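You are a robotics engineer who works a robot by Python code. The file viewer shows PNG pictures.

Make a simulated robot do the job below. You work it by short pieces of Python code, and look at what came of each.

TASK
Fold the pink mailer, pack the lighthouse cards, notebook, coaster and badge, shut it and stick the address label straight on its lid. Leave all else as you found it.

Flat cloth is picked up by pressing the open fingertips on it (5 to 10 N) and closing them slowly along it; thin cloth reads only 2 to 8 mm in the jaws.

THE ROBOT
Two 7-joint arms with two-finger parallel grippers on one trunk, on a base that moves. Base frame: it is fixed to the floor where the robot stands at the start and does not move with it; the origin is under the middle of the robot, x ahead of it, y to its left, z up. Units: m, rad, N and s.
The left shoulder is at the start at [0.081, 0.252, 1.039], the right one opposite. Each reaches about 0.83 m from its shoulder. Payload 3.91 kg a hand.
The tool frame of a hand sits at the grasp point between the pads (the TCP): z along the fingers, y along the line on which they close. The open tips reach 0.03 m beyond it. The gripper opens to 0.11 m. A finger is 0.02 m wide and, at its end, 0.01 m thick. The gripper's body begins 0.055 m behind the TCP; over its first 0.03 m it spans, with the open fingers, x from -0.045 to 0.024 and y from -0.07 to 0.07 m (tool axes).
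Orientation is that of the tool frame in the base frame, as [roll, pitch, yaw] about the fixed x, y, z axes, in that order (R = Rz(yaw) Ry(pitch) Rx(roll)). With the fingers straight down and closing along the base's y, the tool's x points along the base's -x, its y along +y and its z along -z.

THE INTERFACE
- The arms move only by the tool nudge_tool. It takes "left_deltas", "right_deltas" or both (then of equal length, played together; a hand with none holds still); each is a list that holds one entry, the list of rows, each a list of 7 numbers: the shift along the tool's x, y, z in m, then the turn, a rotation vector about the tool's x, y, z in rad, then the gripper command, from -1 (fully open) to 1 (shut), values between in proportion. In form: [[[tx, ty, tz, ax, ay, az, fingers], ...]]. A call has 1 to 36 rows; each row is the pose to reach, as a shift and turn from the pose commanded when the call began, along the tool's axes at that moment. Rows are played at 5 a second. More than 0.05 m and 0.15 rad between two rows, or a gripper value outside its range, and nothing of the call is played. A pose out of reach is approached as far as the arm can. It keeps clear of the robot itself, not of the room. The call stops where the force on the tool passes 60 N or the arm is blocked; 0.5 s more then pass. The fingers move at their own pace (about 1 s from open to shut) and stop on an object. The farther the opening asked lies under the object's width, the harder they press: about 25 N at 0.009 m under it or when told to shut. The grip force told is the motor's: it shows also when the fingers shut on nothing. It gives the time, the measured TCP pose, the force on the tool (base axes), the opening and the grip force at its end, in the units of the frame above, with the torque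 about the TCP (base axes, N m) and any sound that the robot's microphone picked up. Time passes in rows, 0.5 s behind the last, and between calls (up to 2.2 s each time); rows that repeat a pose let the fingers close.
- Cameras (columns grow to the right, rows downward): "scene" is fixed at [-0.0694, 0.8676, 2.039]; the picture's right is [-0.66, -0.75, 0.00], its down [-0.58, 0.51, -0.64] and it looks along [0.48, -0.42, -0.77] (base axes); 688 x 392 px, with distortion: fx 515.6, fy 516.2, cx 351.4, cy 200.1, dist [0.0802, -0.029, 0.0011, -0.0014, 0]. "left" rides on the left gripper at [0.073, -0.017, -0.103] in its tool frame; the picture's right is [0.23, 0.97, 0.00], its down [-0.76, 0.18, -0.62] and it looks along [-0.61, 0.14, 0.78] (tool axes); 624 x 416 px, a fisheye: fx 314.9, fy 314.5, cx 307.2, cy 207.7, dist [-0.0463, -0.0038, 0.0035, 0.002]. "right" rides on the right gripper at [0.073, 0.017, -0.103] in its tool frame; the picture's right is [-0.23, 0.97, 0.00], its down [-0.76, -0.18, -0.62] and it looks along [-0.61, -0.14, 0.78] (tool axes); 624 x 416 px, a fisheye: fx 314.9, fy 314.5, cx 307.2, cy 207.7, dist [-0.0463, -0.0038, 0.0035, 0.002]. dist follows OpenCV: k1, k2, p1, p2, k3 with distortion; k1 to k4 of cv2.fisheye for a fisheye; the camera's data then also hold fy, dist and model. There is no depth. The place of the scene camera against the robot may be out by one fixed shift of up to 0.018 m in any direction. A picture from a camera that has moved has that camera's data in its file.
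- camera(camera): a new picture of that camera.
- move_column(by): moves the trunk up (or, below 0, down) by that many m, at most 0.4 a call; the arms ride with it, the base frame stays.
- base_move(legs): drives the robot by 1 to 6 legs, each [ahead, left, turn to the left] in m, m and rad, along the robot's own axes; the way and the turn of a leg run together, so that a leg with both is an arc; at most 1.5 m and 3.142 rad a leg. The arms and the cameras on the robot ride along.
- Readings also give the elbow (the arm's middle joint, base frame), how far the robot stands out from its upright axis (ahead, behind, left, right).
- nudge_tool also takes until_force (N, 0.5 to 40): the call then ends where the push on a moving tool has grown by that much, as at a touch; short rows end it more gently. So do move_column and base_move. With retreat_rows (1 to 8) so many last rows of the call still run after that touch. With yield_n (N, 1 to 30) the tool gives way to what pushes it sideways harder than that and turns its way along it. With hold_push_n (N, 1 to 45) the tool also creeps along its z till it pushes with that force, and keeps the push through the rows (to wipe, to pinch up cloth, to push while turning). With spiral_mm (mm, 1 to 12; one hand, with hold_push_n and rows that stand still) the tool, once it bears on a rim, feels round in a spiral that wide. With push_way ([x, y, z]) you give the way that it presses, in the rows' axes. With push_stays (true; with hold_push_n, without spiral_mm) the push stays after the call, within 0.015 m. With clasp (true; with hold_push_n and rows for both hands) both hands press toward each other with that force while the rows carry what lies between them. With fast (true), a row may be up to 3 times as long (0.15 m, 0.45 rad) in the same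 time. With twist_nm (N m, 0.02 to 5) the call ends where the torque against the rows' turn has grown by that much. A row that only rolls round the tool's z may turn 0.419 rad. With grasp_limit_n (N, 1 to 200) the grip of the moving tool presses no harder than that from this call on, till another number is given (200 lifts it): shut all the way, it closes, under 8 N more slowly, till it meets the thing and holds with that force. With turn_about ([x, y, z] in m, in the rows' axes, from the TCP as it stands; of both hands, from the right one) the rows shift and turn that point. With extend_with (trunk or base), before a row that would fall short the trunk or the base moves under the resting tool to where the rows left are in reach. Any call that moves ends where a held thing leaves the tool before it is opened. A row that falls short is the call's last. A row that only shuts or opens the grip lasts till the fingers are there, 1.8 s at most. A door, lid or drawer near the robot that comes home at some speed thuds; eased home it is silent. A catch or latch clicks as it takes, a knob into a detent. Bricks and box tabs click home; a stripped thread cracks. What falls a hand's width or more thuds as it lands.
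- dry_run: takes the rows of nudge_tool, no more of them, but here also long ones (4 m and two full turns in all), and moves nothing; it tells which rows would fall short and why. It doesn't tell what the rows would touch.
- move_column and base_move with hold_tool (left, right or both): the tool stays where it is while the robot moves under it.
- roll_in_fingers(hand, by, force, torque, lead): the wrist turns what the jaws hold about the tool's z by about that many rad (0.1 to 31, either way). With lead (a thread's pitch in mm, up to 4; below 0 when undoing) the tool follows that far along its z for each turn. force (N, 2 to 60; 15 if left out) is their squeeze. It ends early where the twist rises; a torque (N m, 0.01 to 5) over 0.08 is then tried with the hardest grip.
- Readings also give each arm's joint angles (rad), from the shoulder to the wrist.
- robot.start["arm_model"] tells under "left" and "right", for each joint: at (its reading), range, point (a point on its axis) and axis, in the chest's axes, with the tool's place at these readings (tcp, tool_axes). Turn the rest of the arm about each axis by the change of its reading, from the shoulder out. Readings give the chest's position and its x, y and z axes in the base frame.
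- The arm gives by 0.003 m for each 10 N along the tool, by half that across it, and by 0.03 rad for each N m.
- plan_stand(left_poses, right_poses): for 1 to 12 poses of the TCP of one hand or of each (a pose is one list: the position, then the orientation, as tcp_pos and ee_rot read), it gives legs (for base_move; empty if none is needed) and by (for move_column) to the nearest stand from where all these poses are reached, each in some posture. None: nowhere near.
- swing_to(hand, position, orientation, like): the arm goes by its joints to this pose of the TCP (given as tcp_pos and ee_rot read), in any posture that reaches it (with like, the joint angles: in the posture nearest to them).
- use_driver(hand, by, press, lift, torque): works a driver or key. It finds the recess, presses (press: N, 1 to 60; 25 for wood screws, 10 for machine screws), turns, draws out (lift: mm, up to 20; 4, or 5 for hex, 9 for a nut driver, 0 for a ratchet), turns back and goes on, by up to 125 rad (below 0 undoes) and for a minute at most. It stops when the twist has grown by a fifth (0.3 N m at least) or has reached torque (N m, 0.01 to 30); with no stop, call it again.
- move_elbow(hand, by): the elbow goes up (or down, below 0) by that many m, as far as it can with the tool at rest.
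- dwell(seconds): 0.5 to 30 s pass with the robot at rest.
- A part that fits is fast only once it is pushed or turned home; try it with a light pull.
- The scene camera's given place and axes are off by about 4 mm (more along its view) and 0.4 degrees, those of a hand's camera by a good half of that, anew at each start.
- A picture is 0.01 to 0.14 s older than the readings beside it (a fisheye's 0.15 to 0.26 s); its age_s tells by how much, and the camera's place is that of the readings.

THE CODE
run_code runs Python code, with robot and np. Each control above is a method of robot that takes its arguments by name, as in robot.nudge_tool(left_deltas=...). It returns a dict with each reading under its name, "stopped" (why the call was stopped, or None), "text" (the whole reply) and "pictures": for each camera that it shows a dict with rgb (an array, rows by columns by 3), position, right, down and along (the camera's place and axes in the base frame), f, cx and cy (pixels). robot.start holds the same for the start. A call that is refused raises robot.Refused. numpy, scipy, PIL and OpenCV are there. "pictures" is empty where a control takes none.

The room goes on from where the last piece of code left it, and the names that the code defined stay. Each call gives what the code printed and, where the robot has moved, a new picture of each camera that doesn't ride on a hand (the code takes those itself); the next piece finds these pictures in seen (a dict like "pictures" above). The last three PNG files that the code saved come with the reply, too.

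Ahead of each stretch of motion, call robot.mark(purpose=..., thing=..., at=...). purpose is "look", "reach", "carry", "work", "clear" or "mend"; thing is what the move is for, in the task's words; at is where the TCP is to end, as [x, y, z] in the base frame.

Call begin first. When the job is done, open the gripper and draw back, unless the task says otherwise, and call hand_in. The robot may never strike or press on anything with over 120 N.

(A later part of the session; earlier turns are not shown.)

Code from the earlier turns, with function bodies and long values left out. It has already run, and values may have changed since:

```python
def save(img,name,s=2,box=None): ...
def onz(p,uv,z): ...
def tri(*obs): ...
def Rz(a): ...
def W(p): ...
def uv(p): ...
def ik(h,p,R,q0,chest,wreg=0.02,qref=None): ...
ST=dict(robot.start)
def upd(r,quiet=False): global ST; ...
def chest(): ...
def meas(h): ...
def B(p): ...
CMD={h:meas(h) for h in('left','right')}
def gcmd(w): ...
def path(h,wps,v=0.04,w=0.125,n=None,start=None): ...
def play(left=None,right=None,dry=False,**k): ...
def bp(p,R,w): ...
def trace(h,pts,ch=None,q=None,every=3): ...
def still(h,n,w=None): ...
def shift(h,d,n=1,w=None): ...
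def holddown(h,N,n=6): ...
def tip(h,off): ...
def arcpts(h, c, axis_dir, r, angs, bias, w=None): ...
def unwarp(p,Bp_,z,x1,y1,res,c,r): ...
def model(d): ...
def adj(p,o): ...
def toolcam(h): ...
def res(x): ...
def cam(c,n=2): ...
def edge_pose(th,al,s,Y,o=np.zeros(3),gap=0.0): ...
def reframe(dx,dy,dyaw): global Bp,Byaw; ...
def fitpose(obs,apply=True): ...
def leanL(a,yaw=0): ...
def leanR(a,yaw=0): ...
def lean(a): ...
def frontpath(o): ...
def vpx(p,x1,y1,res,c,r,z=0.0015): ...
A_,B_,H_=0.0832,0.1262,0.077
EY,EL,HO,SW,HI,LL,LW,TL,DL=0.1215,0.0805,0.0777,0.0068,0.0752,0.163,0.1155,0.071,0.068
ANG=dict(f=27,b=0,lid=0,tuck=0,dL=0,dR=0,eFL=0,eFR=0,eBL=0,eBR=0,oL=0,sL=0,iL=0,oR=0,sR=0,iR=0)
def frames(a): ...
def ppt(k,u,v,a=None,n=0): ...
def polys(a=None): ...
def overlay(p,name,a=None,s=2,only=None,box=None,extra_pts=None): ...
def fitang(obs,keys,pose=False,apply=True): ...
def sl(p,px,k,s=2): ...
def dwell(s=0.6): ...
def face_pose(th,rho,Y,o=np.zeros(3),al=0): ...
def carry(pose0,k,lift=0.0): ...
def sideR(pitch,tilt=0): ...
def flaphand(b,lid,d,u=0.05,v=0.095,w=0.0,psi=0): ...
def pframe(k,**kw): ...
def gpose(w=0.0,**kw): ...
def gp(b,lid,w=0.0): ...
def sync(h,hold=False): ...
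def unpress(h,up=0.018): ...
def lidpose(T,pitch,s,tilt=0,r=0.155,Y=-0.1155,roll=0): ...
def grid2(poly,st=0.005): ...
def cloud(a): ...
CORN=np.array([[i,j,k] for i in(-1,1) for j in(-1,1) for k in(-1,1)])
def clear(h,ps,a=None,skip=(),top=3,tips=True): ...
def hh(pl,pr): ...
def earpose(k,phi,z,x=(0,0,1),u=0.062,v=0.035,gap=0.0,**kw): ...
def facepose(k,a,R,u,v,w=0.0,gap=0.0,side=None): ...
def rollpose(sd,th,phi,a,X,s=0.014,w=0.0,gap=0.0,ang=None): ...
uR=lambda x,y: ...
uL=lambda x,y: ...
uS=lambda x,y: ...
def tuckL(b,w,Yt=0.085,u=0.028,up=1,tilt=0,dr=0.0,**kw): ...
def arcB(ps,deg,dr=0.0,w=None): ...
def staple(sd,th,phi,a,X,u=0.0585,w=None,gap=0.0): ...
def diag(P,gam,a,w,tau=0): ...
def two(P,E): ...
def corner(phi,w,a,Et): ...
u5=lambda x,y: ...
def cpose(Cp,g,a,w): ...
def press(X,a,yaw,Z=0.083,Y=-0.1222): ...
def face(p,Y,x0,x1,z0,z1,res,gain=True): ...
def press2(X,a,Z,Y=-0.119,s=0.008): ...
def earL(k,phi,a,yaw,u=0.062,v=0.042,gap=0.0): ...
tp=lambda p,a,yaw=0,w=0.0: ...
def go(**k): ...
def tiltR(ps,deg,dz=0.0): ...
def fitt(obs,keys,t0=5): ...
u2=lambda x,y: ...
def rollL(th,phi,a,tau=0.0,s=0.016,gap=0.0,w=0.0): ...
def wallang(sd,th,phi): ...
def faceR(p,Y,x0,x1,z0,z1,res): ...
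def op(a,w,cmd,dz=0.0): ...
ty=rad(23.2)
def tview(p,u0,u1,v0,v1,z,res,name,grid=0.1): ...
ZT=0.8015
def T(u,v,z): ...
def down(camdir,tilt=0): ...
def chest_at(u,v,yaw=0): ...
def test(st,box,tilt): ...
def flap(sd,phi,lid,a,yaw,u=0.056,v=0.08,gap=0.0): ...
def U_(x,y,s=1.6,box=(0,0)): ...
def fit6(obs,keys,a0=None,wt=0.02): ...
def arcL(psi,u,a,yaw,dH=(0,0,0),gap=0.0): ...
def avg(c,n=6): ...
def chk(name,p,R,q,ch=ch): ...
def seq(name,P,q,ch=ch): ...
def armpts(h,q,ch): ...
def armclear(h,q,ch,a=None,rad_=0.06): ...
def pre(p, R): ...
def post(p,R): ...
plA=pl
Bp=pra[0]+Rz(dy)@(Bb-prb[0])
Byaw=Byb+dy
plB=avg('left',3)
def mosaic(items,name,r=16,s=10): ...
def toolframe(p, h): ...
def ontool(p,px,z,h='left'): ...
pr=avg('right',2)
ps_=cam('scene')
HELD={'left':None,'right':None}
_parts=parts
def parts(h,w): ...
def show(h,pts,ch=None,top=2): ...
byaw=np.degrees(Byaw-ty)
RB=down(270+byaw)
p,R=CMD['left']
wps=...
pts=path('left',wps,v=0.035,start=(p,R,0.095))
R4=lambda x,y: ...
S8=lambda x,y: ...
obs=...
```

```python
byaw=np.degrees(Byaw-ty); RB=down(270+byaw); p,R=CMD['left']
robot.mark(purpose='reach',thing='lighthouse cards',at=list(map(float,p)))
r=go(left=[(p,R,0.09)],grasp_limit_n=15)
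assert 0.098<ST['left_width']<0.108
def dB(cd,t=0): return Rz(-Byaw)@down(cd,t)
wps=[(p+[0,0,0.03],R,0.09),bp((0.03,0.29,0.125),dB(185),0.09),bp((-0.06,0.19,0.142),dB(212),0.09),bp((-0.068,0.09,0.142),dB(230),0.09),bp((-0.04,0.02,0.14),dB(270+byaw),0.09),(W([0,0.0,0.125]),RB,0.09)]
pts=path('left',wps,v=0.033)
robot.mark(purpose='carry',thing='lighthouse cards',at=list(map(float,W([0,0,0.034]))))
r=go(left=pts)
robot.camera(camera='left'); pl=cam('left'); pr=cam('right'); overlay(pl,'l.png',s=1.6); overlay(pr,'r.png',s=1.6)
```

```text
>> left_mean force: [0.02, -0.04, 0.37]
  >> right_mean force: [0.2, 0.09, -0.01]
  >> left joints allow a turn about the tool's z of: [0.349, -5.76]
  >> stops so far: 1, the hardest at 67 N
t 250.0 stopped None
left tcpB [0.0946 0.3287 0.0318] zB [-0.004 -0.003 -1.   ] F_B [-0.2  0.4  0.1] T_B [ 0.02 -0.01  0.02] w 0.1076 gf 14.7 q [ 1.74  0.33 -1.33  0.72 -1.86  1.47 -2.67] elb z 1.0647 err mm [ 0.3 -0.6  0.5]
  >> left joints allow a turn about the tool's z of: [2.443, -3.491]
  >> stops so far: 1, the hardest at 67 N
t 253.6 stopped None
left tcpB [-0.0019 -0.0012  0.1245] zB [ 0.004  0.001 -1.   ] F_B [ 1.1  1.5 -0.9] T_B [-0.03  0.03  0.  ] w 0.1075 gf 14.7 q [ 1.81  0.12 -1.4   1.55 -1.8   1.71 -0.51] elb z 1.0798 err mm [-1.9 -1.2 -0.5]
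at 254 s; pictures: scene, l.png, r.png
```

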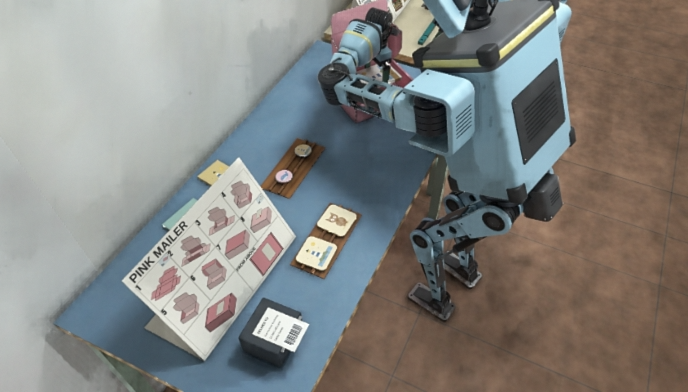

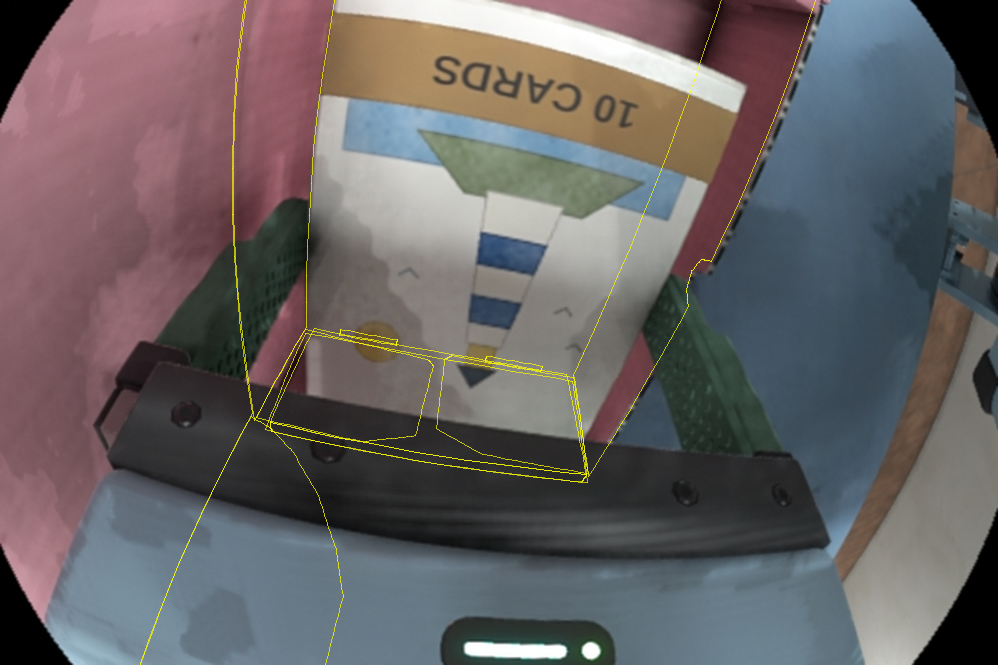

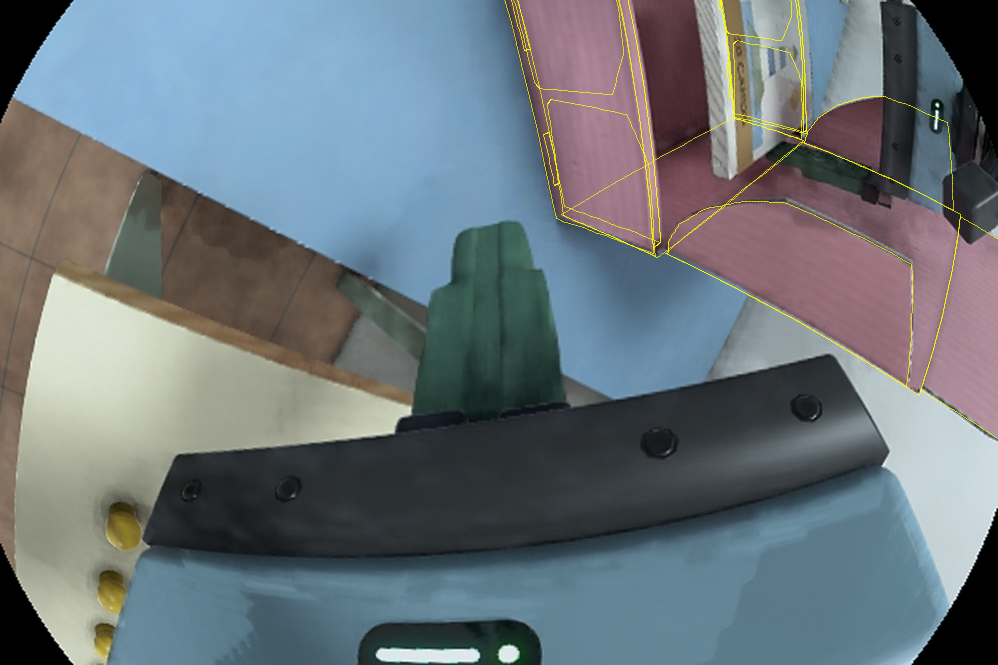

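```python
pts=[(W([0.004,0,z]),RB,0.09) for z in (0.105,0.08,0.056,0.041,0.0345,0.0345)]
r=go(left=pts)
assert abs(ST['left_contact_force'][2])<12
robot.mark(purpose='clear',thing='lighthouse cards',at=list(map(float,W([0.004,0,0.0345]))))
r=go(left=[(pts[-1][0],RB,0.11)])
robot.camera(camera='left'); pl=cam('left'); overlay(pl,'l.png',s=1.6)
save(plA['rgb'],'a.png',6,(480,220,624,320)); save(plB['rgb'],'b.png',6,(510,110,624,240))
```

```text
>> left joints allow a turn about the tool's z of: [2.443, -3.84]
  >> stops so far: 1, the hardest at 67 N
t 254.9 stopped None
left tcpB [ 0.0046 -0.0005  0.0349] zB [ 0.002  0.001 -1.   ] F_B [1.1 0.8 3.4] T_B [ 0.07  0.2  -0.02] w 0.1075 gf 14.4 q [ 1.69  0.1  -1.5   1.45 -1.91  1.57 -0.57] elb z 1.0362 err mm [ 0.6 -0.5  0.4]
  >> left_mean force: [-0.02, 0.0, 0.36]
  >> right_mean force: [0.2, -0.04, 0.13]
  >> left joints allow a turn about the tool's z of: [2.443, -3.84]
  >> stops so far: 1, the hardest at 67 N
t 256.5 stopped None
left tcpB [ 0.0039 -0.0006  0.0348] zB [ 0.002  0.001 -1.   ] F_B [ 0.6 -0.5  0.3] T_B [0.01 0.   0.02] w 0.11 gf 0.1 q [ 1.69  0.1  -1.5   1.45 -1.91  1.57 -0.57] elb z 1.0362 err mm [-0.1 -0.6  0.3]
at 257 s; pictures: scene, l.png, a.png, b.png
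```

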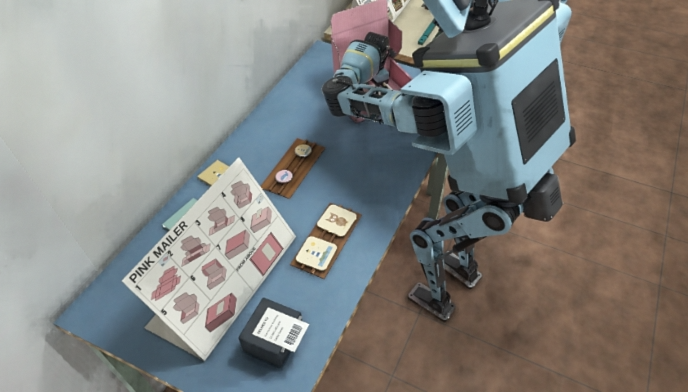

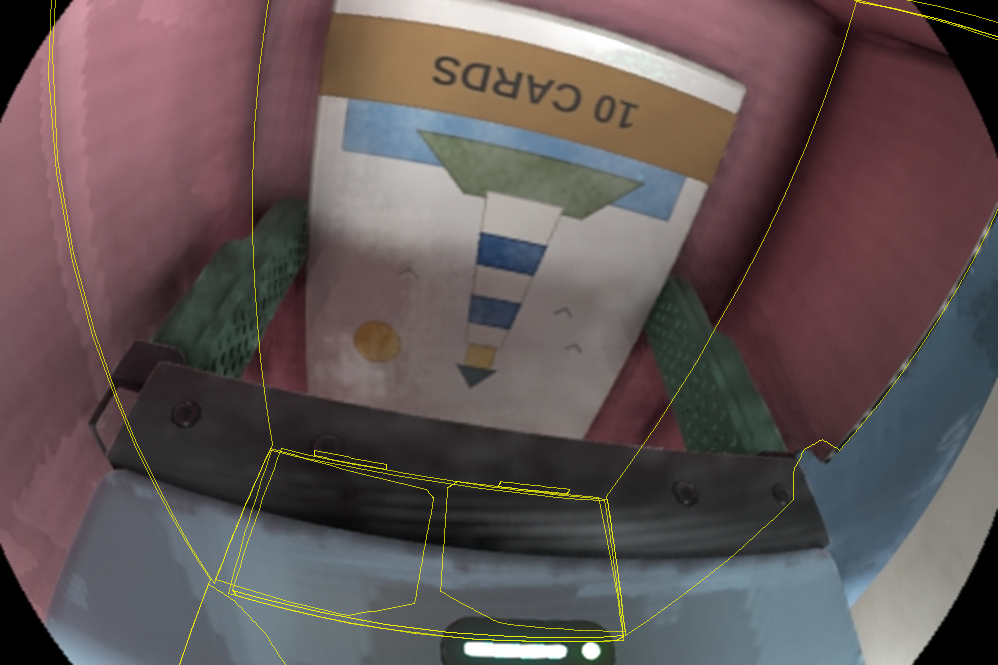

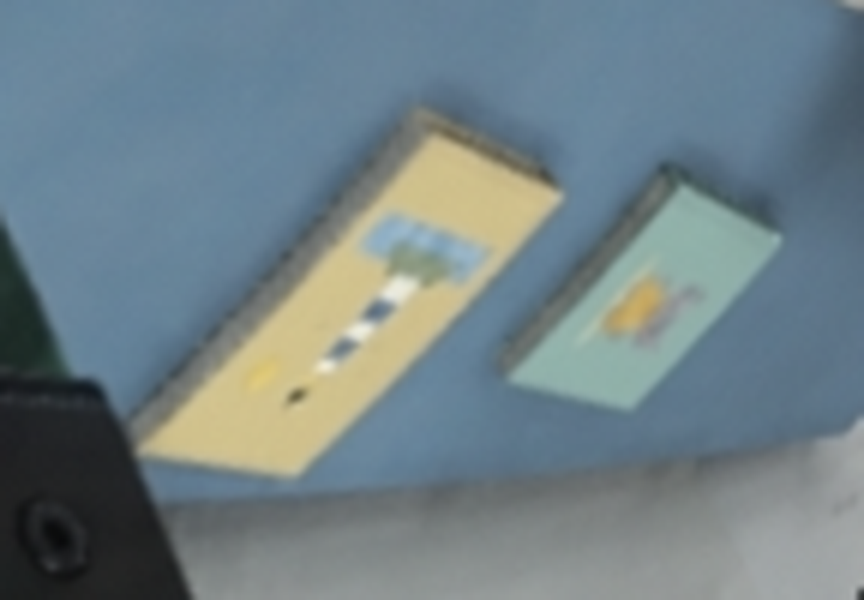

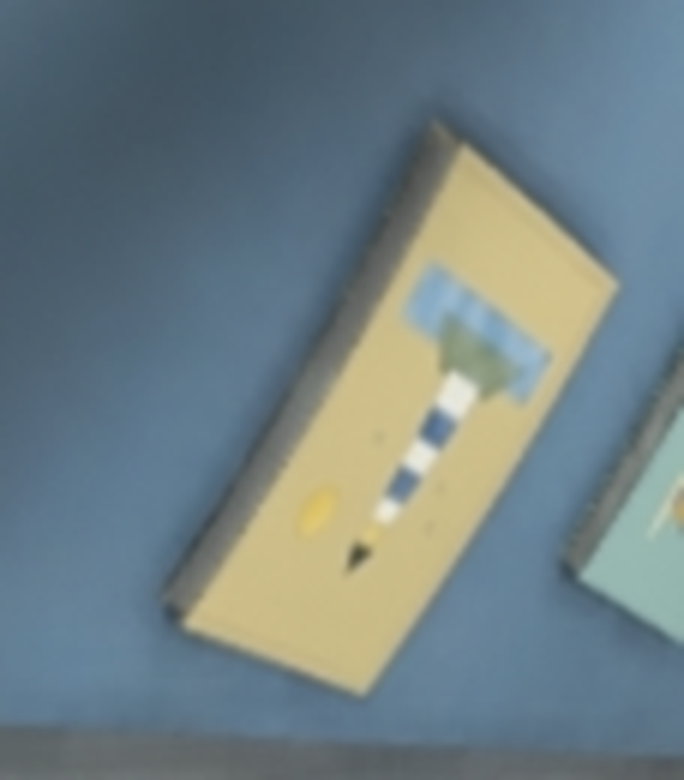

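```python
a=[U_(x,y,6,(480,220)) for x,y in [(435,131),(566,192),(298,478),(135,452)]]; b=[U_(x,y,6,(510,110)) for x,y in [(464,145),(620,284),(365,696),(181,626)]]
for i in range(4): X,res=tri((plA,a[i]),(plB,b[i])); print(uv(X).round(4),round(X[2]-ZT,4),res)
for pp,c in((plA,a),(plB,b)):
    P=onz(pp,c,ZT+0.014); ax=P[2]+P[3]-P[0]-P[1]; print(uv(P.mean(0)).round(4),[round(float(np.linalg.norm(P[i]-P[(i+1)%4])),4) for i in range(4)],np.degrees(np.arctan2(ax[1],ax[0])-ty))
HELD['left']=None
def tentclear(h,q,ch):
    # instruction tent: v 0.1..0.52, ridge u 0.357, top 0.25
    P=armpts(h,q,ch); g=np.array([T(0.357+s*0.103*(1-z/0.25),v,z) for s in(-1,1) for z in np.linspace(0,0.25,11) for v in np.linspace(0.1,0.52,15)]); out=[]
    for a,b,r_ in((P[1],P[3],0.06),(P[3],P[5],0.06)):
        t=np.clip((g-a)@(b-a)/((b-a)@(b-a)),0,1); out.append(np.linalg.norm(g-a-t[:,None]*(b-a),axis=1).min()-r_)
    return min(out)
def show(h,pts,ch=None,top=2,q=None):
    q=np.array(ST[h+'_joint angles']) if q is None else q; ch=ch or chest()
    for i,p in enumerate(pts):
        q,e,el=ik(h,p[0],p[1],q,ch); print(i,B(p[0]).round(3),clear(h,p,top=top),armclear(h,q,ch),'tent %.0f'%(1000*tentclear(h,q,ch)),q.round(2),'ERR %.3f'%e if e>1e-3 else '')
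    return q
nb=T(0.578,0.0,0); Rn=down(-9,12)
up=[(W([0.004,0,z]),RB,0.11) for z in (0.042,0.058,0.085)]
wps=[(W([0.0,0.0,0.118]),RB,0.11),bp((-0.045,0.02,0.14),dB(270+byaw),0.11),bp((-0.075,0.10,0.145),dB(243),0.11),bp((-0.08,0.21,0.145),dB(262,3),0.11),(T(0.47,-0.14,0.13),down(-45,9),0.11),(nb+[0,0,0.085]-0.012*Rn[:,0]*[1,1,0],Rn,0.11)]
pts=up+path('left',wps,v=0.04,start=up[-1]); q=show('left',pts); show('left',[(nb+[0,0,0.032],Rn,0.11)],q=q)
for p in pts[-4:]: print('max u', max(uv(p[0]+p[1]@(np.array(c)+k*np.array(e)))[0] for c,e in parts('left',0.11).values() for k in CORN))
```

```text
[ 0.5122 -0.0318] 0.0107 [0.0002, 0.0002]
[0.5263 0.0566] 0.0114 [0.0004, 0.0004]
[0.6493 0.0358] 0.0121 [0.0001, 0.0001]
[ 0.6346 -0.054 ] 0.0116 [0.0002, 0.0002]
[ 0.578  -0.0032] [0.0891, 0.1242, 0.0915, 0.1236] -8.927791064497589
[ 0.5795 -0.0019] [0.09, 0.1238, 0.0903, 0.1231] -9.574438432663062
0 [ 0.004 -0.     0.042] fin-/b 10 tip+/table 14 forearm/lid 39 tent 314 [ 1.69  0.11 -1.49  1.46 -1.9   1.58 -0.56] 
1 [ 0.004 -0.     0.058] fin-/b 11 fin-/lid 14 forearm/lid 41 tent 313 [ 1.72  0.11 -1.47  1.48 -1.88  1.6  -0.55] 
2 [ 0.004 -0.     0.085] fin-/b 13 fin-/lid 14 forearm/tuck 43 tent 314 [ 1.75  0.11 -1.44  1.5  -1.84  1.65 -0.54] 
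3 [-0.002  0.     0.121] tip+/f 21 fin-/lid 23 forearm/tuck 53 tent 312 [ 1.8   0.12 -1.4   1.55 -1.79  1.71 -0.51] 
4 [-0.039  0.015  0.138] tip+/f 33 fin+/f 52 forearm/tuck 91 tent 283 [ 1.8   0.21 -1.38  1.74 -1.76  1.75 -0.41] 
5 [-0.057  0.044  0.143] body/dL 40 tip+/f 46 forearm/dL 103 tent 250 [ 1.8   0.31 -1.36  1.85 -1.74  1.77 -0.36] 
6 [-0.071  0.084  0.145] body/dL 37 fin-/dL 40 forearm/dL 105 tent 210 [ 1.79  0.43 -1.34  1.93 -1.73  1.77 -0.34] 
7 [-0.078  0.123  0.145] fin-/dL 35 tip-/oL 37 forearm/dL 104 tent 174 [ 1.77  0.55 -1.31  1.98 -1.72  1.76 -0.33] 
8 [-0.079  0.163  0.145] body/dL 50 tip-/oL 57 forearm/dL 111 tent 143 [ 1.76  0.66 -1.28  1.98 -1.71  1.74 -0.31] 
9 [-0.079  0.202  0.145] cam/dL 48 tip+/oL 69 forearm/dL 127 tent 120 [ 1.74  0.75 -1.25  1.97 -1.7   1.71 -0.3 ] 
10 [-0.082  0.237  0.145] cam/dL 66 tip+/oL 90 forearm/dL 149 tent 104 [ 1.72  0.84 -1.23  1.96 -1.7   1.69 -0.28] 
11 [-0.086  0.27   0.144] cam/dL 98 tip+/oL 111 forearm/dL 174 tent 95 [ 1.71  0.92 -1.21  1.94 -1.7   1.66 -0.25] 
12 [-0.089  0.303  0.143] tip+/table 113 tip-/table 114 forearm/dL 199 tent 93 [ 1.69  0.98 -1.19  1.92 -1.7   1.64 -0.22] 
13 [-0.093  0.334  0.141] tip+/table 111 tip-/table 112 forearm/dL 225 tent 94 [ 1.68  1.04 -1.18  1.89 -1.7   1.61 -0.19] 
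14 [-0.097  0.365  0.138] tip+/table 108 tip-/table 110 forearm/dL 251 tent 95 [ 1.66  1.09 -1.17  1.84 -1.7   1.57 -0.16] 
15 [-0.1    0.396  0.136] tip+/table 106 tip-/table 107 forearm/dL 278 tent 92 [ 1.65  1.14 -1.16  1.79 -1.7   1.54 -0.13] 
16 [-0.103  0.427  0.133] tip+/table 103 tip-/table 103 forearm/dL 305 tent 86 [ 1.64  1.17 -1.15  1.73 -1.7   1.51 -0.1 ] 
17 [-0.106  0.459  0.129] tip+/table 100 tip-/table 100 forearm/dL 332 tent 77 [ 1.63  1.19 -1.14  1.66 -1.7   1.48 -0.07] 
18 [-0.107  0.492  0.124] tip+/table 94 tip-/table 95 forearm/dL 357 tent 66 [ 1.62  1.2  -1.14  1.57 -1.71  1.46 -0.04] 
19 [-0.108  0.525  0.117] tip+/table 87 tip-/table 87 forearm/dL 382 tent 54 [ 1.61  1.19 -1.14  1.47 -1.72  1.43 -0.02] 
20 [-0.107  0.559  0.107] tip+/table 77 tip-/table 77 forearm/dL 406 tent 41 [ 1.61  1.17 -1.14  1.35 -1.74  1.39  0.  ] 
21 [-0.106  0.592  0.096] tip+/table 66 tip-/table 67 forearm/oL 427 tent 31 [ 1.61  1.13 -1.14  1.21 -1.76  1.36  0.02] 
22 [-0.105  0.626  0.085] tip+/table 55 tip-/table 55 forearm/oL 431 tent 23 [ 1.62  1.08 -1.13  1.03 -1.77  1.33  0.02] 
0 [-0.094  0.631  0.032] tip+/table 2 tip-/table 2 forearm/oL 406 tent 32 [ 1.57  0.98 -1.15  0.87 -1.77  1.23 -0.05] 
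max u 0.5966809092909581
max u 0.6151969543117831
max u 0.6329491071189671
max u 0.6497564993702668
at 257 s; pictures: none, as the robot has not moved
```

```python
nb=T(0.580,-0.002,0)
wps=[(W([0.0,0.0,0.118]),RB,0.11),bp((-0.045,0.02,0.14),dB(270+byaw),0.11),bp((-0.075,0.10,0.145),dB(243),0.11),bp((-0.075,0.21,0.145),dB(262,3),0.11),(T(0.535,-0.085,0.125),down(-25,10),0.11)]
pts=up+path('left',wps,v=0.042,start=up[-1]); show('left',pts[-3:])
robot.mark(purpose='reach',thing='lighthouse notebook',at=list(map(float,nb+[0,0,0.032])))
r=go(left=pts)
upd(robot.camera(camera='left'),True); pl=cam('left'); pr=cam('right'); ps_=cam('scene'); save(pl['rgb'],'l.png',1.6); overlay(pr,'r.png',s=1.6); save(ps_['rgb'],'s.png',4,(180,60,460,270))
```

```text
0 [-0.08   0.486  0.131] tip+/table 101 tip-/table 102 forearm/dL 341 tent 73 [ 1.67  1.11 -1.16  1.49 -1.73  1.5  -0.07] 
1 [-0.081  0.512  0.128] tip+/table 98 tip-/table 99 forearm/dL 362 tent 66 [ 1.67  1.11 -1.15  1.42 -1.74  1.48 -0.02] 
2 [-0.082  0.536  0.125] tip+/table 95 tip-/table 95 forearm/dL 382 tent 59 [ 1.67  1.1  -1.15  1.34 -1.75  1.46  0.02] 
  >> left joints allow a turn about the tool's z of: [2.967, -2.967]
  >> stops so far: 1, the hardest at 67 N
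t 261.2 stopped None
left tcpB [-0.0828  0.537   0.1238] zB [ 0.18   0.03  -0.983] F_B [-0.5 -0.2  0.8] T_B [ 0.03 -0.    0.  ] w 0.11 gf 0.0 q [ 1.7   1.11 -1.19  1.34 -1.73  1.44  0.02] elb z 1.1018 err mm [-0.6  0.8 -1.2]
at 261 s; pictures: scene, l.png, r.png, s.png
```

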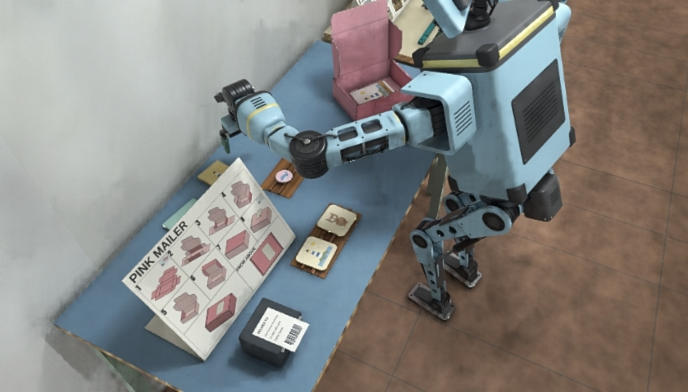

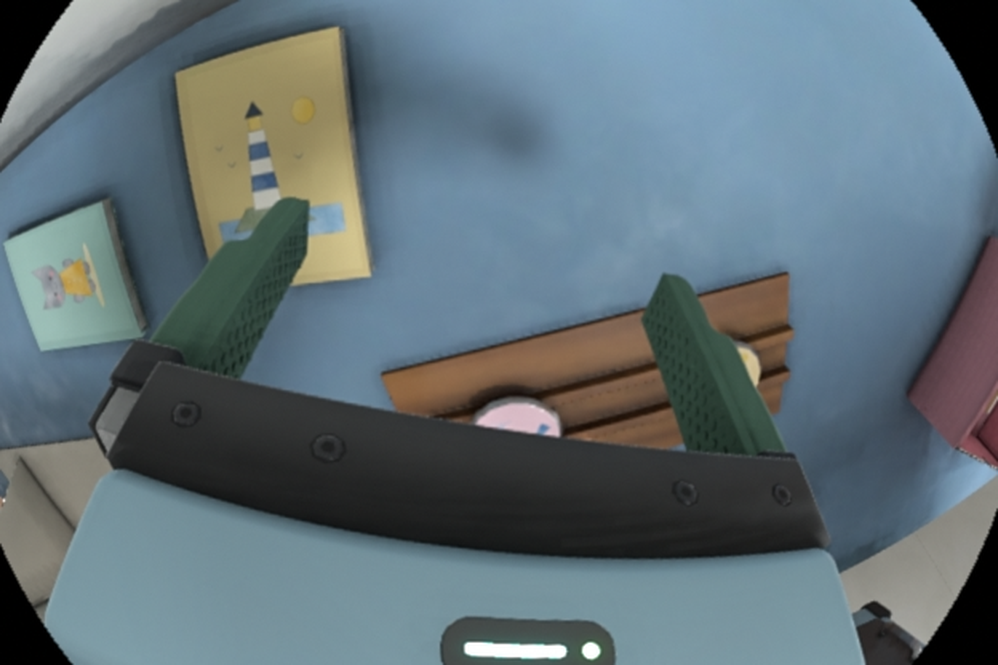

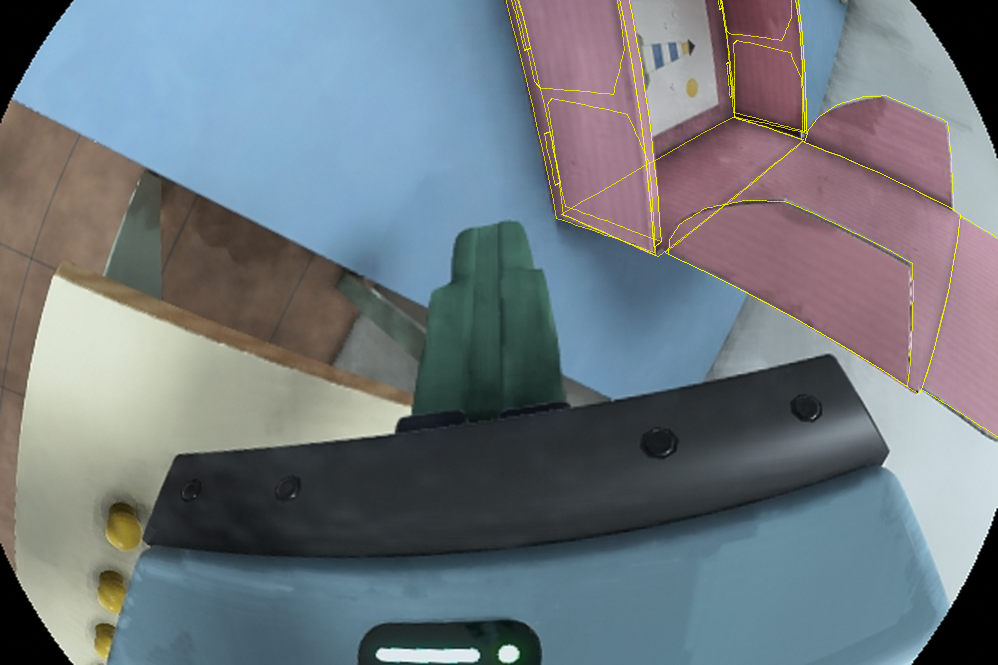

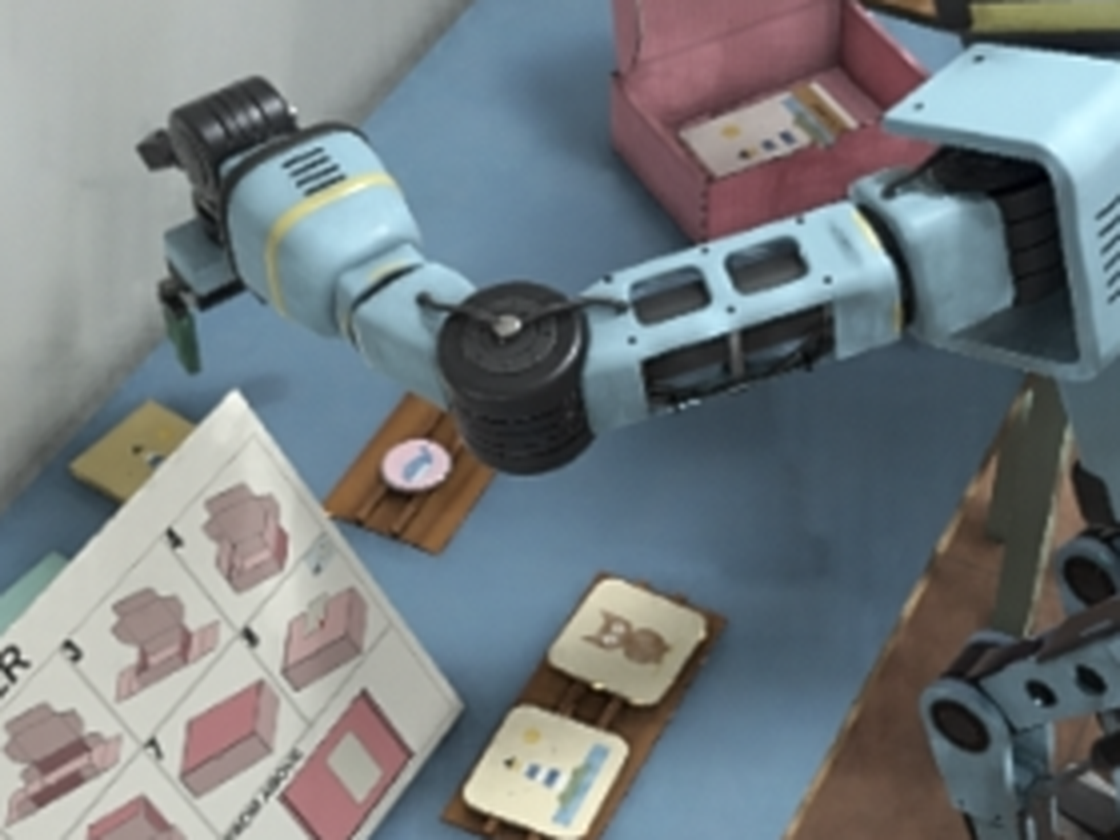

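```python
S4=lambda x,y:U_(x,y,4,(180,60))
br=onz(ps_,S4(465,707),ZT+0.003)[0]; bl=onz(ps_,(204.5,360),ZT+0.003)[0]; print(uv(br),uv(bl),np.linalg.norm(br-bl))
for z in (0.23,0.25,0.27,0.29):
    a=onz(ps_,S4(236,389),ZT+z)[0]; b=onz(ps_,(122,279),ZT+z)[0]; print(z,uv(a).round(3),uv(b).round(3),np.linalg.norm(a-b).round(3))
c=[U_(340,27),U_(371,276),U_(175,73)]; P=onz(pl,c,ZT+0.012); print([uv(p).round(4) for p in P],uv((P[1]+P[2])/2).round(4),np.linalg.norm(P[0]-P[1]),np.linalg.norm(P[0]-P[2]),np.degrees(np.arctan2((P[0]-P[1])[1],(P[0]-P[1])[0])-ty))
```

```text
[0.2511 0.1014] [0.2667 0.5183] 0.41722820258187593
0.23 [0.424 0.072] [0.441 0.501] 0.429
0.25 [0.41  0.087] [0.427 0.507] 0.42
0.27 [0.396 0.102] [0.412 0.513] 0.412
0.29 [0.382 0.117] [0.398 0.52 ] 0.403
[array([ 0.6358, -0.0446]), array([ 0.5149, -0.0271]), array([0.6487, 0.0439])] [0.5818 0.0084] 0.12216107056052541 0.08937080876679424 -8.23769043510932
at 261 s; pictures: none, as the robot has not moved
```

```python
def tentclear(h,q,ch):
    P=armpts(h,q,ch); g=np.array([T(0.401+s*0.15*(1-z/0.262),v,z) for s in(-1,1) for z in np.linspace(0,0.262,11) for v in np.linspace(0.095,0.52,15)]); out=[]
    for a,b,r_ in((P[1],P[3],0.06),(P[3],P[5],0.06)):
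        t=np.clip((g-a)@(b-a)/((b-a)@(b-a)),0,1); out.append(np.linalg.norm(g-a-t[:,None]*(b-a),axis=1).min()-r_)
    return min(out)
Rn=down(-8.7,12); g=T(0.572,0.005,0.0322)
wps=[(T(0.562,-0.02,0.092),down(-12,12),0.11),(g+[0,0,0.032],Rn,0.11),(g+[0,0,0.016],Rn,0.11),(g,Rn,0.11)]
pts=path('left',wps,v=0.022); show('left',pts,top=1)
assert min(tentclear('left',ik('left',p[0],p[1],np.array(ST['left_joint angles']),chest())[0],chest()) for p in pts)>0.015
r=go(left=pts)
upd(robot.camera(camera='left'),True); pl=cam('left'); save(pl['rgb'],'l.png',1.6)
```

```text
0 [-0.086  0.557  0.119] tip+/table 89 forearm/dL 399 tent 55 [ 1.69  1.11 -1.19  1.28 -1.74  1.42  0.03] 
1 [-0.09   0.576  0.11 ] tip+/table 80 forearm/dL 415 tent 45 [ 1.68  1.11 -1.19  1.22 -1.74  1.39  0.03] 
2 [-0.094  0.594  0.1  ] tip+/table 70 forearm/oL 424 tent 35 [ 1.67  1.1  -1.19  1.15 -1.75  1.36  0.04] 
3 [-0.097  0.611  0.088] tip+/table 58 forearm/oL 427 tent 27 [ 1.65  1.08 -1.19  1.08 -1.75  1.33  0.03] 
4 [-0.101  0.628  0.073] tip+/table 43 forearm/oL 427 tent 19 [ 1.64  1.06 -1.19  0.98 -1.75  1.29 -0.01] 
5 [-0.102  0.631  0.054] tip+/table 24 forearm/oL 421 tent 19 [ 1.61  1.04 -1.19  0.94 -1.74  1.25 -0.02] 
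6 [-0.102  0.631  0.032] tip+/table 2 forearm/oL 413 tent 21 [ 1.58  1.02 -1.2   0.9  -1.74  1.21 -0.03] 
  >> left joints allow a turn about the tool's z of: [2.967, -2.967]
  >> stops so far: 1, the hardest at 67 N
t 263.0 stopped None
left tcpB [-0.1001  0.6329  0.0333] zB [ 0.193  0.087 -0.977] F_B [-0.4 -0.2 -0.3] T_B [ 0.01 -0.01 -0.03] w 0.11 gf 0.1 q [ 1.58  1.01 -1.18  0.9  -1.74  1.22 -0.04] elb z 1.0663 err mm [1.7 1.5 1.1]
at 263 s; pictures: scene, l.png
```

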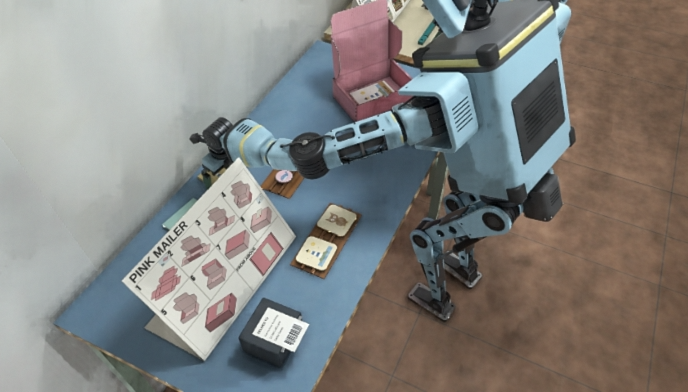

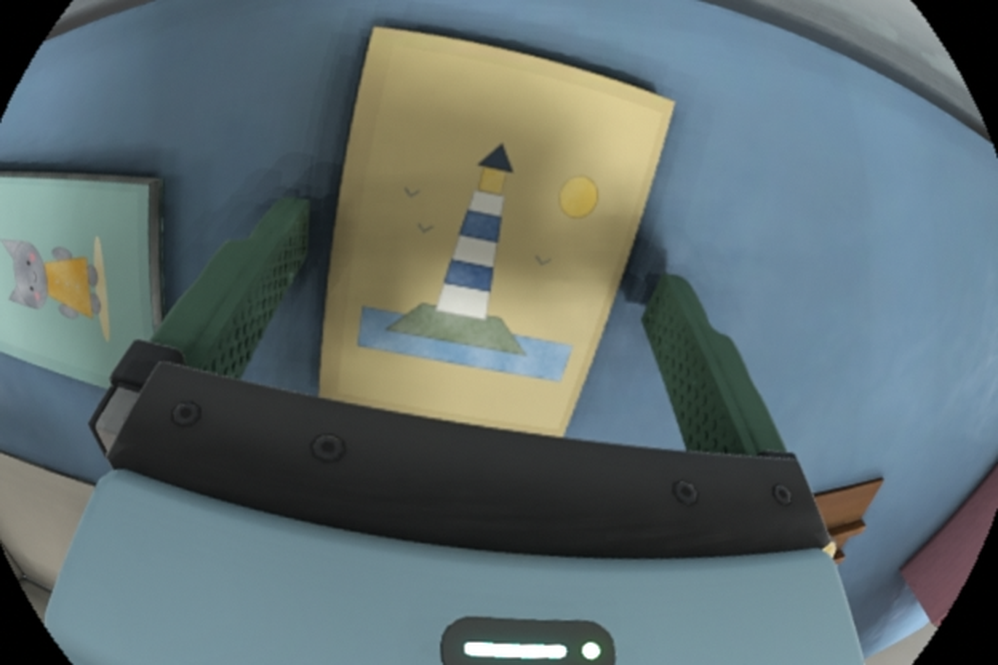

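```python
p,R=CMD['left']
r=go(left=[(p,R,0.07)]); zpick=meas('left')[0][2]-ZT
assert 0.083<ST['left_width']<0.095
HELD['left']=([0.003,0,0.025],[0.062,0.045,0.02])
RBn=down(270+byaw,12); w=0.07
wps=[(p+[0,0,0.022],R,w),(T(0.562,-0.03,0.095),down(-14,12),w),(T(0.50,-0.15,0.135),down(-45,12),w),bp((-0.075,0.21,0.15),dB(264,12),w),bp((-0.072,0.10,0.15),dB(243,12),w),bp((-0.045,0.025,0.146),dB(270+byaw,12),w),(W([0.002,0.008,0.122]),RBn,w)]
pts=path('left',wps,v=0.038); pts+=[(W([0.004,0.008,z]),RBn,w) for z in (0.098,0.074,0.056)]
q=show('left',pts)
```

```text
>> left_mean force: [0.23, -0.03, 0.08]
  >> right_mean force: [-0.15, 0.12, -0.11]
  >> left joints allow a turn about the tool's z of: [2.967, -2.967]
  >> stops so far: 1, the hardest at 67 N
t 264.3 stopped None
left tcpB [-0.1002  0.6329  0.0333] zB [ 0.192  0.089 -0.977] F_B [ 0.5  0.5 -0.1] T_B [-0.04 -0.01  0.  ] w 0.0896 gf 14.7 q [ 1.57  1.01 -1.18  0.9  -1.74  1.22 -0.04] elb z 1.0663 err mm [1.6 1.4 1.1]
0 [-0.1    0.627  0.068] held/table 12 tip+/table 38 forearm/oL 424 tent 20 [ 1.62  1.05 -1.17  0.98 -1.75  1.29 -0.02] 
1 [-0.091  0.597  0.095] held/table 38 tip+/table 65 forearm/oL 422 tent 35 [ 1.65  1.08 -1.17  1.13 -1.76  1.35  0.03] 
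2 [-0.086  0.569  0.108] held/table 52 tip+/table 79 forearm/dL 409 tent 47 [ 1.66  1.11 -1.17  1.24 -1.74  1.38 -0.01] 
3 [-0.082  0.539  0.119] held/table 63 tip+/table 90 forearm/dL 386 tent 61 [ 1.67  1.12 -1.17  1.35 -1.73  1.41 -0.04] 
4 [-0.079  0.507  0.128] held/table 72 tip+/table 98 forearm/dL 363 tent 75 [ 1.67  1.13 -1.17  1.45 -1.71  1.43 -0.07] 
5 [-0.076  0.474  0.134] held/table 77 tip+/table 104 forearm/dL 338 tent 88 [ 1.68  1.13 -1.17  1.53 -1.7   1.44 -0.11] 
6 [-0.073  0.441  0.137] held/table 81 tip+/table 107 forearm/dL 313 tent 99 [ 1.68  1.12 -1.17  1.61 -1.69  1.46 -0.14] 
7 [-0.072  0.408  0.141] held/table 84 tip+/table 111 forearm/dL 287 tent 109 [ 1.68  1.1  -1.17  1.69 -1.67  1.47 -0.18] 
8 [-0.072  0.373  0.143] held/table 87 tip+/table 114 forearm/dL 262 tent 115 [ 1.69  1.08 -1.18  1.76 -1.66  1.49 -0.21] 
9 [-0.073  0.337  0.146] held/table 90 tip+/table 116 forearm/dL 236 tent 118 [ 1.69  1.04 -1.18  1.83 -1.66  1.51 -0.23] 
10 [-0.074  0.301  0.148] held/table 92 held/oL 98 forearm/dL 211 tent 116 [ 1.7   1.   -1.19  1.89 -1.65  1.52 -0.26] 
11 [-0.075  0.265  0.149] held/sL 66 held/oL 66 forearm/dL 186 tent 114 [ 1.71  0.95 -1.2   1.93 -1.64  1.54 -0.28] 
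12 [-0.075  0.228  0.15 ] held/sL 43 held/oL 43 forearm/dL 163 tent 117 [ 1.72  0.88 -1.21  1.97 -1.64  1.55 -0.31] 
13 [-0.075  0.191  0.15 ] held/oL 35 held/sL 35 forearm/dL 141 tent 124 [ 1.73  0.8  -1.23  1.99 -1.64  1.57 -0.34] 
14 [-0.076  0.154  0.15 ] held/oL 28 held/sL 29 forearm/dL 123 tent 138 [ 1.74  0.72 -1.25  2.   -1.64  1.58 -0.37] 
15 [-0.074  0.116  0.15 ] held/oL 21 held/sL 21 forearm/dL 109 tent 160 [ 1.75  0.62 -1.27  1.98 -1.64  1.59 -0.4 ] 
16 [-0.067  0.078  0.15 ] held/oL 14 held/sL 14 forearm/dL 99 tent 189 [ 1.76  0.51 -1.29  1.94 -1.65  1.6  -0.42] 
17 [-0.053  0.04   0.148] held/f 12 body/dL 30 forearm/dL 94 tent 226 [ 1.77  0.39 -1.31  1.86 -1.66  1.6  -0.44] 
18 [-0.035  0.017  0.142] held/f 7 tip+/f 33 forearm/dL 84 tent 253 [ 1.78  0.3  -1.33  1.76 -1.68  1.59 -0.48] 
19 [0.002 0.008 0.122] body/lid 25 body/tuck 31 forearm/tuck 48 tent 279 [ 1.77  0.22 -1.35  1.58 -1.71  1.55 -0.58] 
20 [0.004 0.008 0.098] body/lid 20 body/tuck 33 forearm/dL 38 tent 279 [ 1.73  0.22 -1.38  1.56 -1.74  1.52 -0.6 ] 
21 [0.004 0.008 0.074] held/table 18 body/lid 18 forearm/dL 26 tent 277 [ 1.7   0.22 -1.4   1.54 -1.77  1.48 -0.62] 
22 [0.004 0.008 0.056] held/table -0 body/lid 17 forearm/dL 19 tent 277 [ 1.67  0.22 -1.42  1.53 -1.79  1.46 -0.63]
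at 264 s; pictures: scene
```

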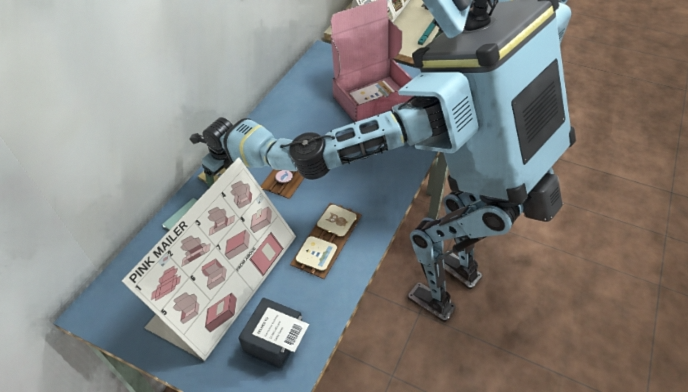

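```python
wps[-1]=(W([0.002,0.003,0.122]),RBn,w)
pts=path('left',wps,v=0.038); pts+=[(W([0.004,0.003,z]),RBn,w) for z in (0.098,0.076,0.06,0.054)]
robot.mark(purpose='carry',thing='lighthouse notebook',at=list(map(float,W([0.004,0.003,0.046]))))
r=go(left=pts)
assert ST['left_width']>0.08
r=go(left=[(W([0.004,0.003,z]),RBn,w) for z in (0.051,0.048,0.045,0.042)],until_force=3.5)
upd(robot.camera(camera='left'),True); pl=cam('left'); pr=cam('right'); overlay(pl,'l.png',s=1.6); overlay(pr,'r.png',s=1.6); print(zpick)
```

```text
>> left joints allow a turn about the tool's z of: [2.269, -4.014]
  >> stops so far: 1, the hardest at 67 N
t 269.7 stopped None
left tcpB [0.004  0.0038 0.0521] zB [ 0.005 -0.207 -0.978] F_B [ 0.1  0.5 -1. ] T_B [0.05 0.03 0.02] w 0.0896 gf 14.6 q [ 1.66  0.21 -1.43  1.52 -1.8   1.44 -0.63] elb z 1.0333 err mm [ 0.   0.8 -1.9]
  >> left joints allow a turn about the tool's z of: [2.269, -4.014]
  >> stops so far: 1, the hardest at 67 N
  >> stopped in row 4 (left hand): the force on the tool changed by as much as was asked; the commanded pose now lies on the row's line, as far along as the tool got
t 270.9 stopped stopped in row 4 (left hand): the force on the tool changed by as much as was asked; the commanded pose now lies on the row's line, as far along as the tool got
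left tcpB [0.002  0.0032 0.0489] zB [ 0.003 -0.209 -0.978] F_B [0.5 0.7 1. ] T_B [-0.04  0.09  0.04] w 0.0896 gf 15.2 q [ 1.66  0.21 -1.43  1.52 -1.81  1.44 -0.63] elb z 1.0357 err mm [0.1 0.1 0.3]
0.033299999999999996
at 271 s; pictures: scene, l.png, r.png
```

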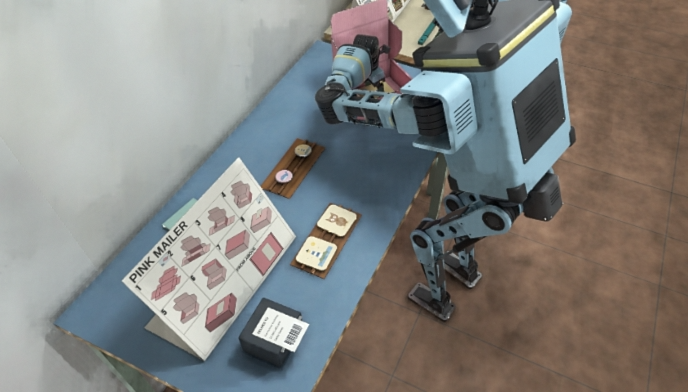

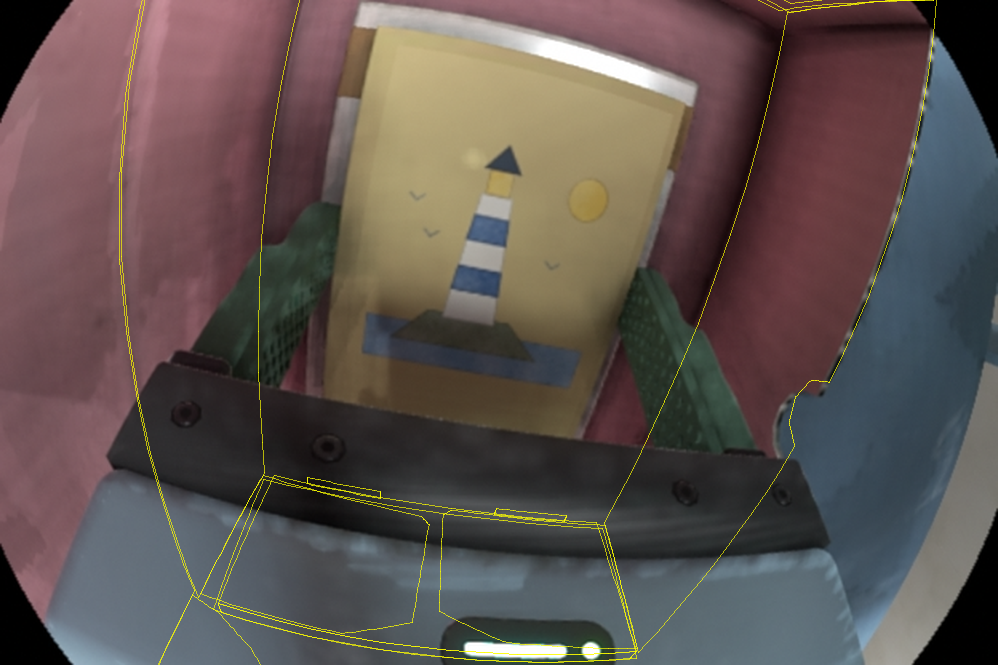

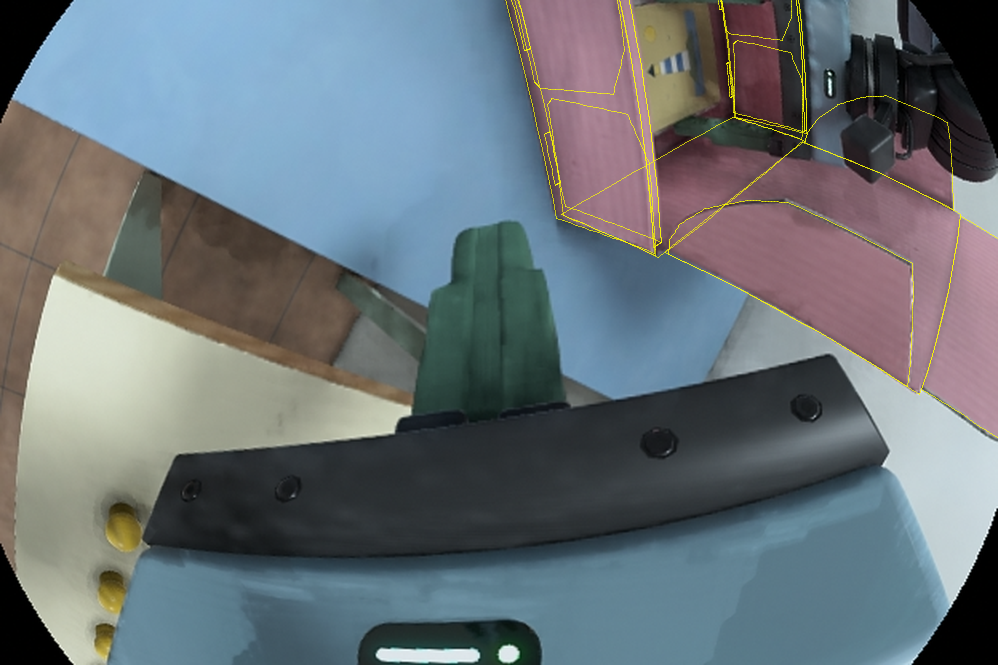

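```python
HELD['left']=None
p,R=CMD['left']; co=T(0.168,0.127,0); Rc=down(-90,0)
rel=[(p,R,0.104)]
wps=[(W([0.002,0.003,0.085]),RBn,0.104),(W([-0.002,0.003,0.122]),RBn,0.104),bp((-0.045,0.025,0.145),dB(270+byaw,10),0.106),bp((-0.075,0.10,0.15),dB(240,6),0.11),(T(0.335,-0.30,0.15),down(-112,2),0.11),(T(0.305,-0.13,0.145),down(-100,0),0.11),(T(0.225,0.03,0.13),down(-92,0),0.11),(co+[0,0,0.10],Rc,0.11)]
pts=rel+path('left',wps,v=0.043,start=rel[-1]); q=show('left',pts,top=1); q=show('left',[(co+[0,0,0.04],Rc,0.11)],q=q); print([ (uv(x).round(2),round(x[2]-ZT,2)) for x in armpts('left',q,chest())[[1,3,5]]]); play(left=pts,dry=True)
```

```text
0 [0.002 0.003 0.049] fin-/b 15 forearm/dL 22 tent 279 [ 1.66  0.21 -1.43  1.53 -1.81  1.44 -0.63] 
1 [0.002 0.003 0.09 ] fin+/f 15 forearm/dL 37 tent 281 [ 1.72  0.22 -1.39  1.56 -1.75  1.5  -0.6 ] 
2 [-0.006  0.004  0.128] tip+/f 24 forearm/tuck 57 tent 279 [ 1.77  0.23 -1.35  1.62 -1.7   1.56 -0.55] 
3 [-0.044  0.024  0.145] tip+/f 38 forearm/dL 92 tent 248 [ 1.78  0.32 -1.34  1.8  -1.68  1.61 -0.46] 
4 [-0.06   0.058  0.149] body/dL 27 forearm/dL 99 tent 218 [ 1.79  0.42 -1.33  1.89 -1.67  1.64 -0.43] 
5 [-0.075  0.1    0.15 ] fin-/dL 35 forearm/dL 106 tent 185 [ 1.79  0.54 -1.32  1.97 -1.66  1.67 -0.43] 
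6 [-0.089  0.14   0.15 ] tip-/oL 43 forearm/dL 118 tent 155 [ 1.78  0.65 -1.31  2.02 -1.65  1.68 -0.46] 
7 [-0.102  0.18   0.15 ] tip-/sL 65 forearm/dL 137 tent 133 [ 1.78  0.77 -1.3   2.06 -1.65  1.68 -0.5 ] 
8 [-0.116  0.219  0.15 ] tip-/sL 101 forearm/dL 161 tent 121 [ 1.77  0.88 -1.29  2.09 -1.64  1.68 -0.54] 
9 [-0.133  0.255  0.15 ] tip-/table 121 forearm/dL 189 tent 120 [ 1.76  0.99 -1.28  2.11 -1.64  1.68 -0.59] 
10 [-0.157  0.288  0.149] tip-/table 121 forearm/dL 223 tent 131 [ 1.74  1.11 -1.27  2.14 -1.63  1.66 -0.62] 
11 [-0.186  0.319  0.148] tip-/table 119 forearm/dL 260 tent 148 [ 1.72  1.25 -1.26  2.19 -1.62  1.64 -0.66] 
12 [-0.219  0.347  0.147] tip-/table 118 forearm/dL 299 tent 161 [ 1.7   1.39 -1.25  2.23 -1.61  1.6  -0.7 ] 
13 [-0.252  0.373  0.145] tip+/table 116 forearm/oL 333 tent 167 [ 1.68  1.52 -1.26  2.25 -1.6   1.56 -0.75] 
14 [-0.285  0.396  0.143] tip+/table 114 forearm/oL 362 tent 162 [ 1.66  1.66 -1.27  2.27 -1.59  1.5  -0.83] 
15 [-0.322  0.417  0.14 ] tip+/table 111 forearm/oL 392 tent 147 [ 1.64  1.8  -1.3   2.28 -1.57  1.44 -0.92] 
16 [-0.359  0.436  0.136] tip+/table 107 forearm/oL 422 tent 136 [ 1.63  1.93 -1.35  2.27 -1.56  1.37 -1.02] 
17 [-0.396  0.455  0.131] tip+/table 103 forearm/oL 454 tent 133 [ 1.62  2.04 -1.4   2.25 -1.55  1.31 -1.13] 
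18 [-0.433  0.473  0.124] tip+/table 96 forearm/oL 485 tent 136 [ 1.62  2.13 -1.47  2.21 -1.54  1.26 -1.25] 
19 [-0.469  0.491  0.113] tip+/table 85 forearm/oL 515 tent 145 [ 1.62  2.2  -1.54  2.15 -1.53  1.2  -1.37] 
20 [-0.505  0.507  0.1  ] tip+/table 72 forearm/oL 546 tent 156 [ 1.63  2.25 -1.62  2.08 -1.52  1.14 -1.49] 
0 [-0.505  0.507  0.04 ] tip+/table 12 tip-/table 12 forearm/oL 528 tent 127 [ 1.64  2.16 -1.8   2.03 -1.62  0.99 -1.45] 
[(array([-0.02, -0.19]), np.float64(0.35)), (array([-0.09,  0.13]), np.float64(0.4)), (array([0.17, 0.13]), np.float64(0.23))]
21 rows: every row is in reach
at 271 s; pictures: scene
```

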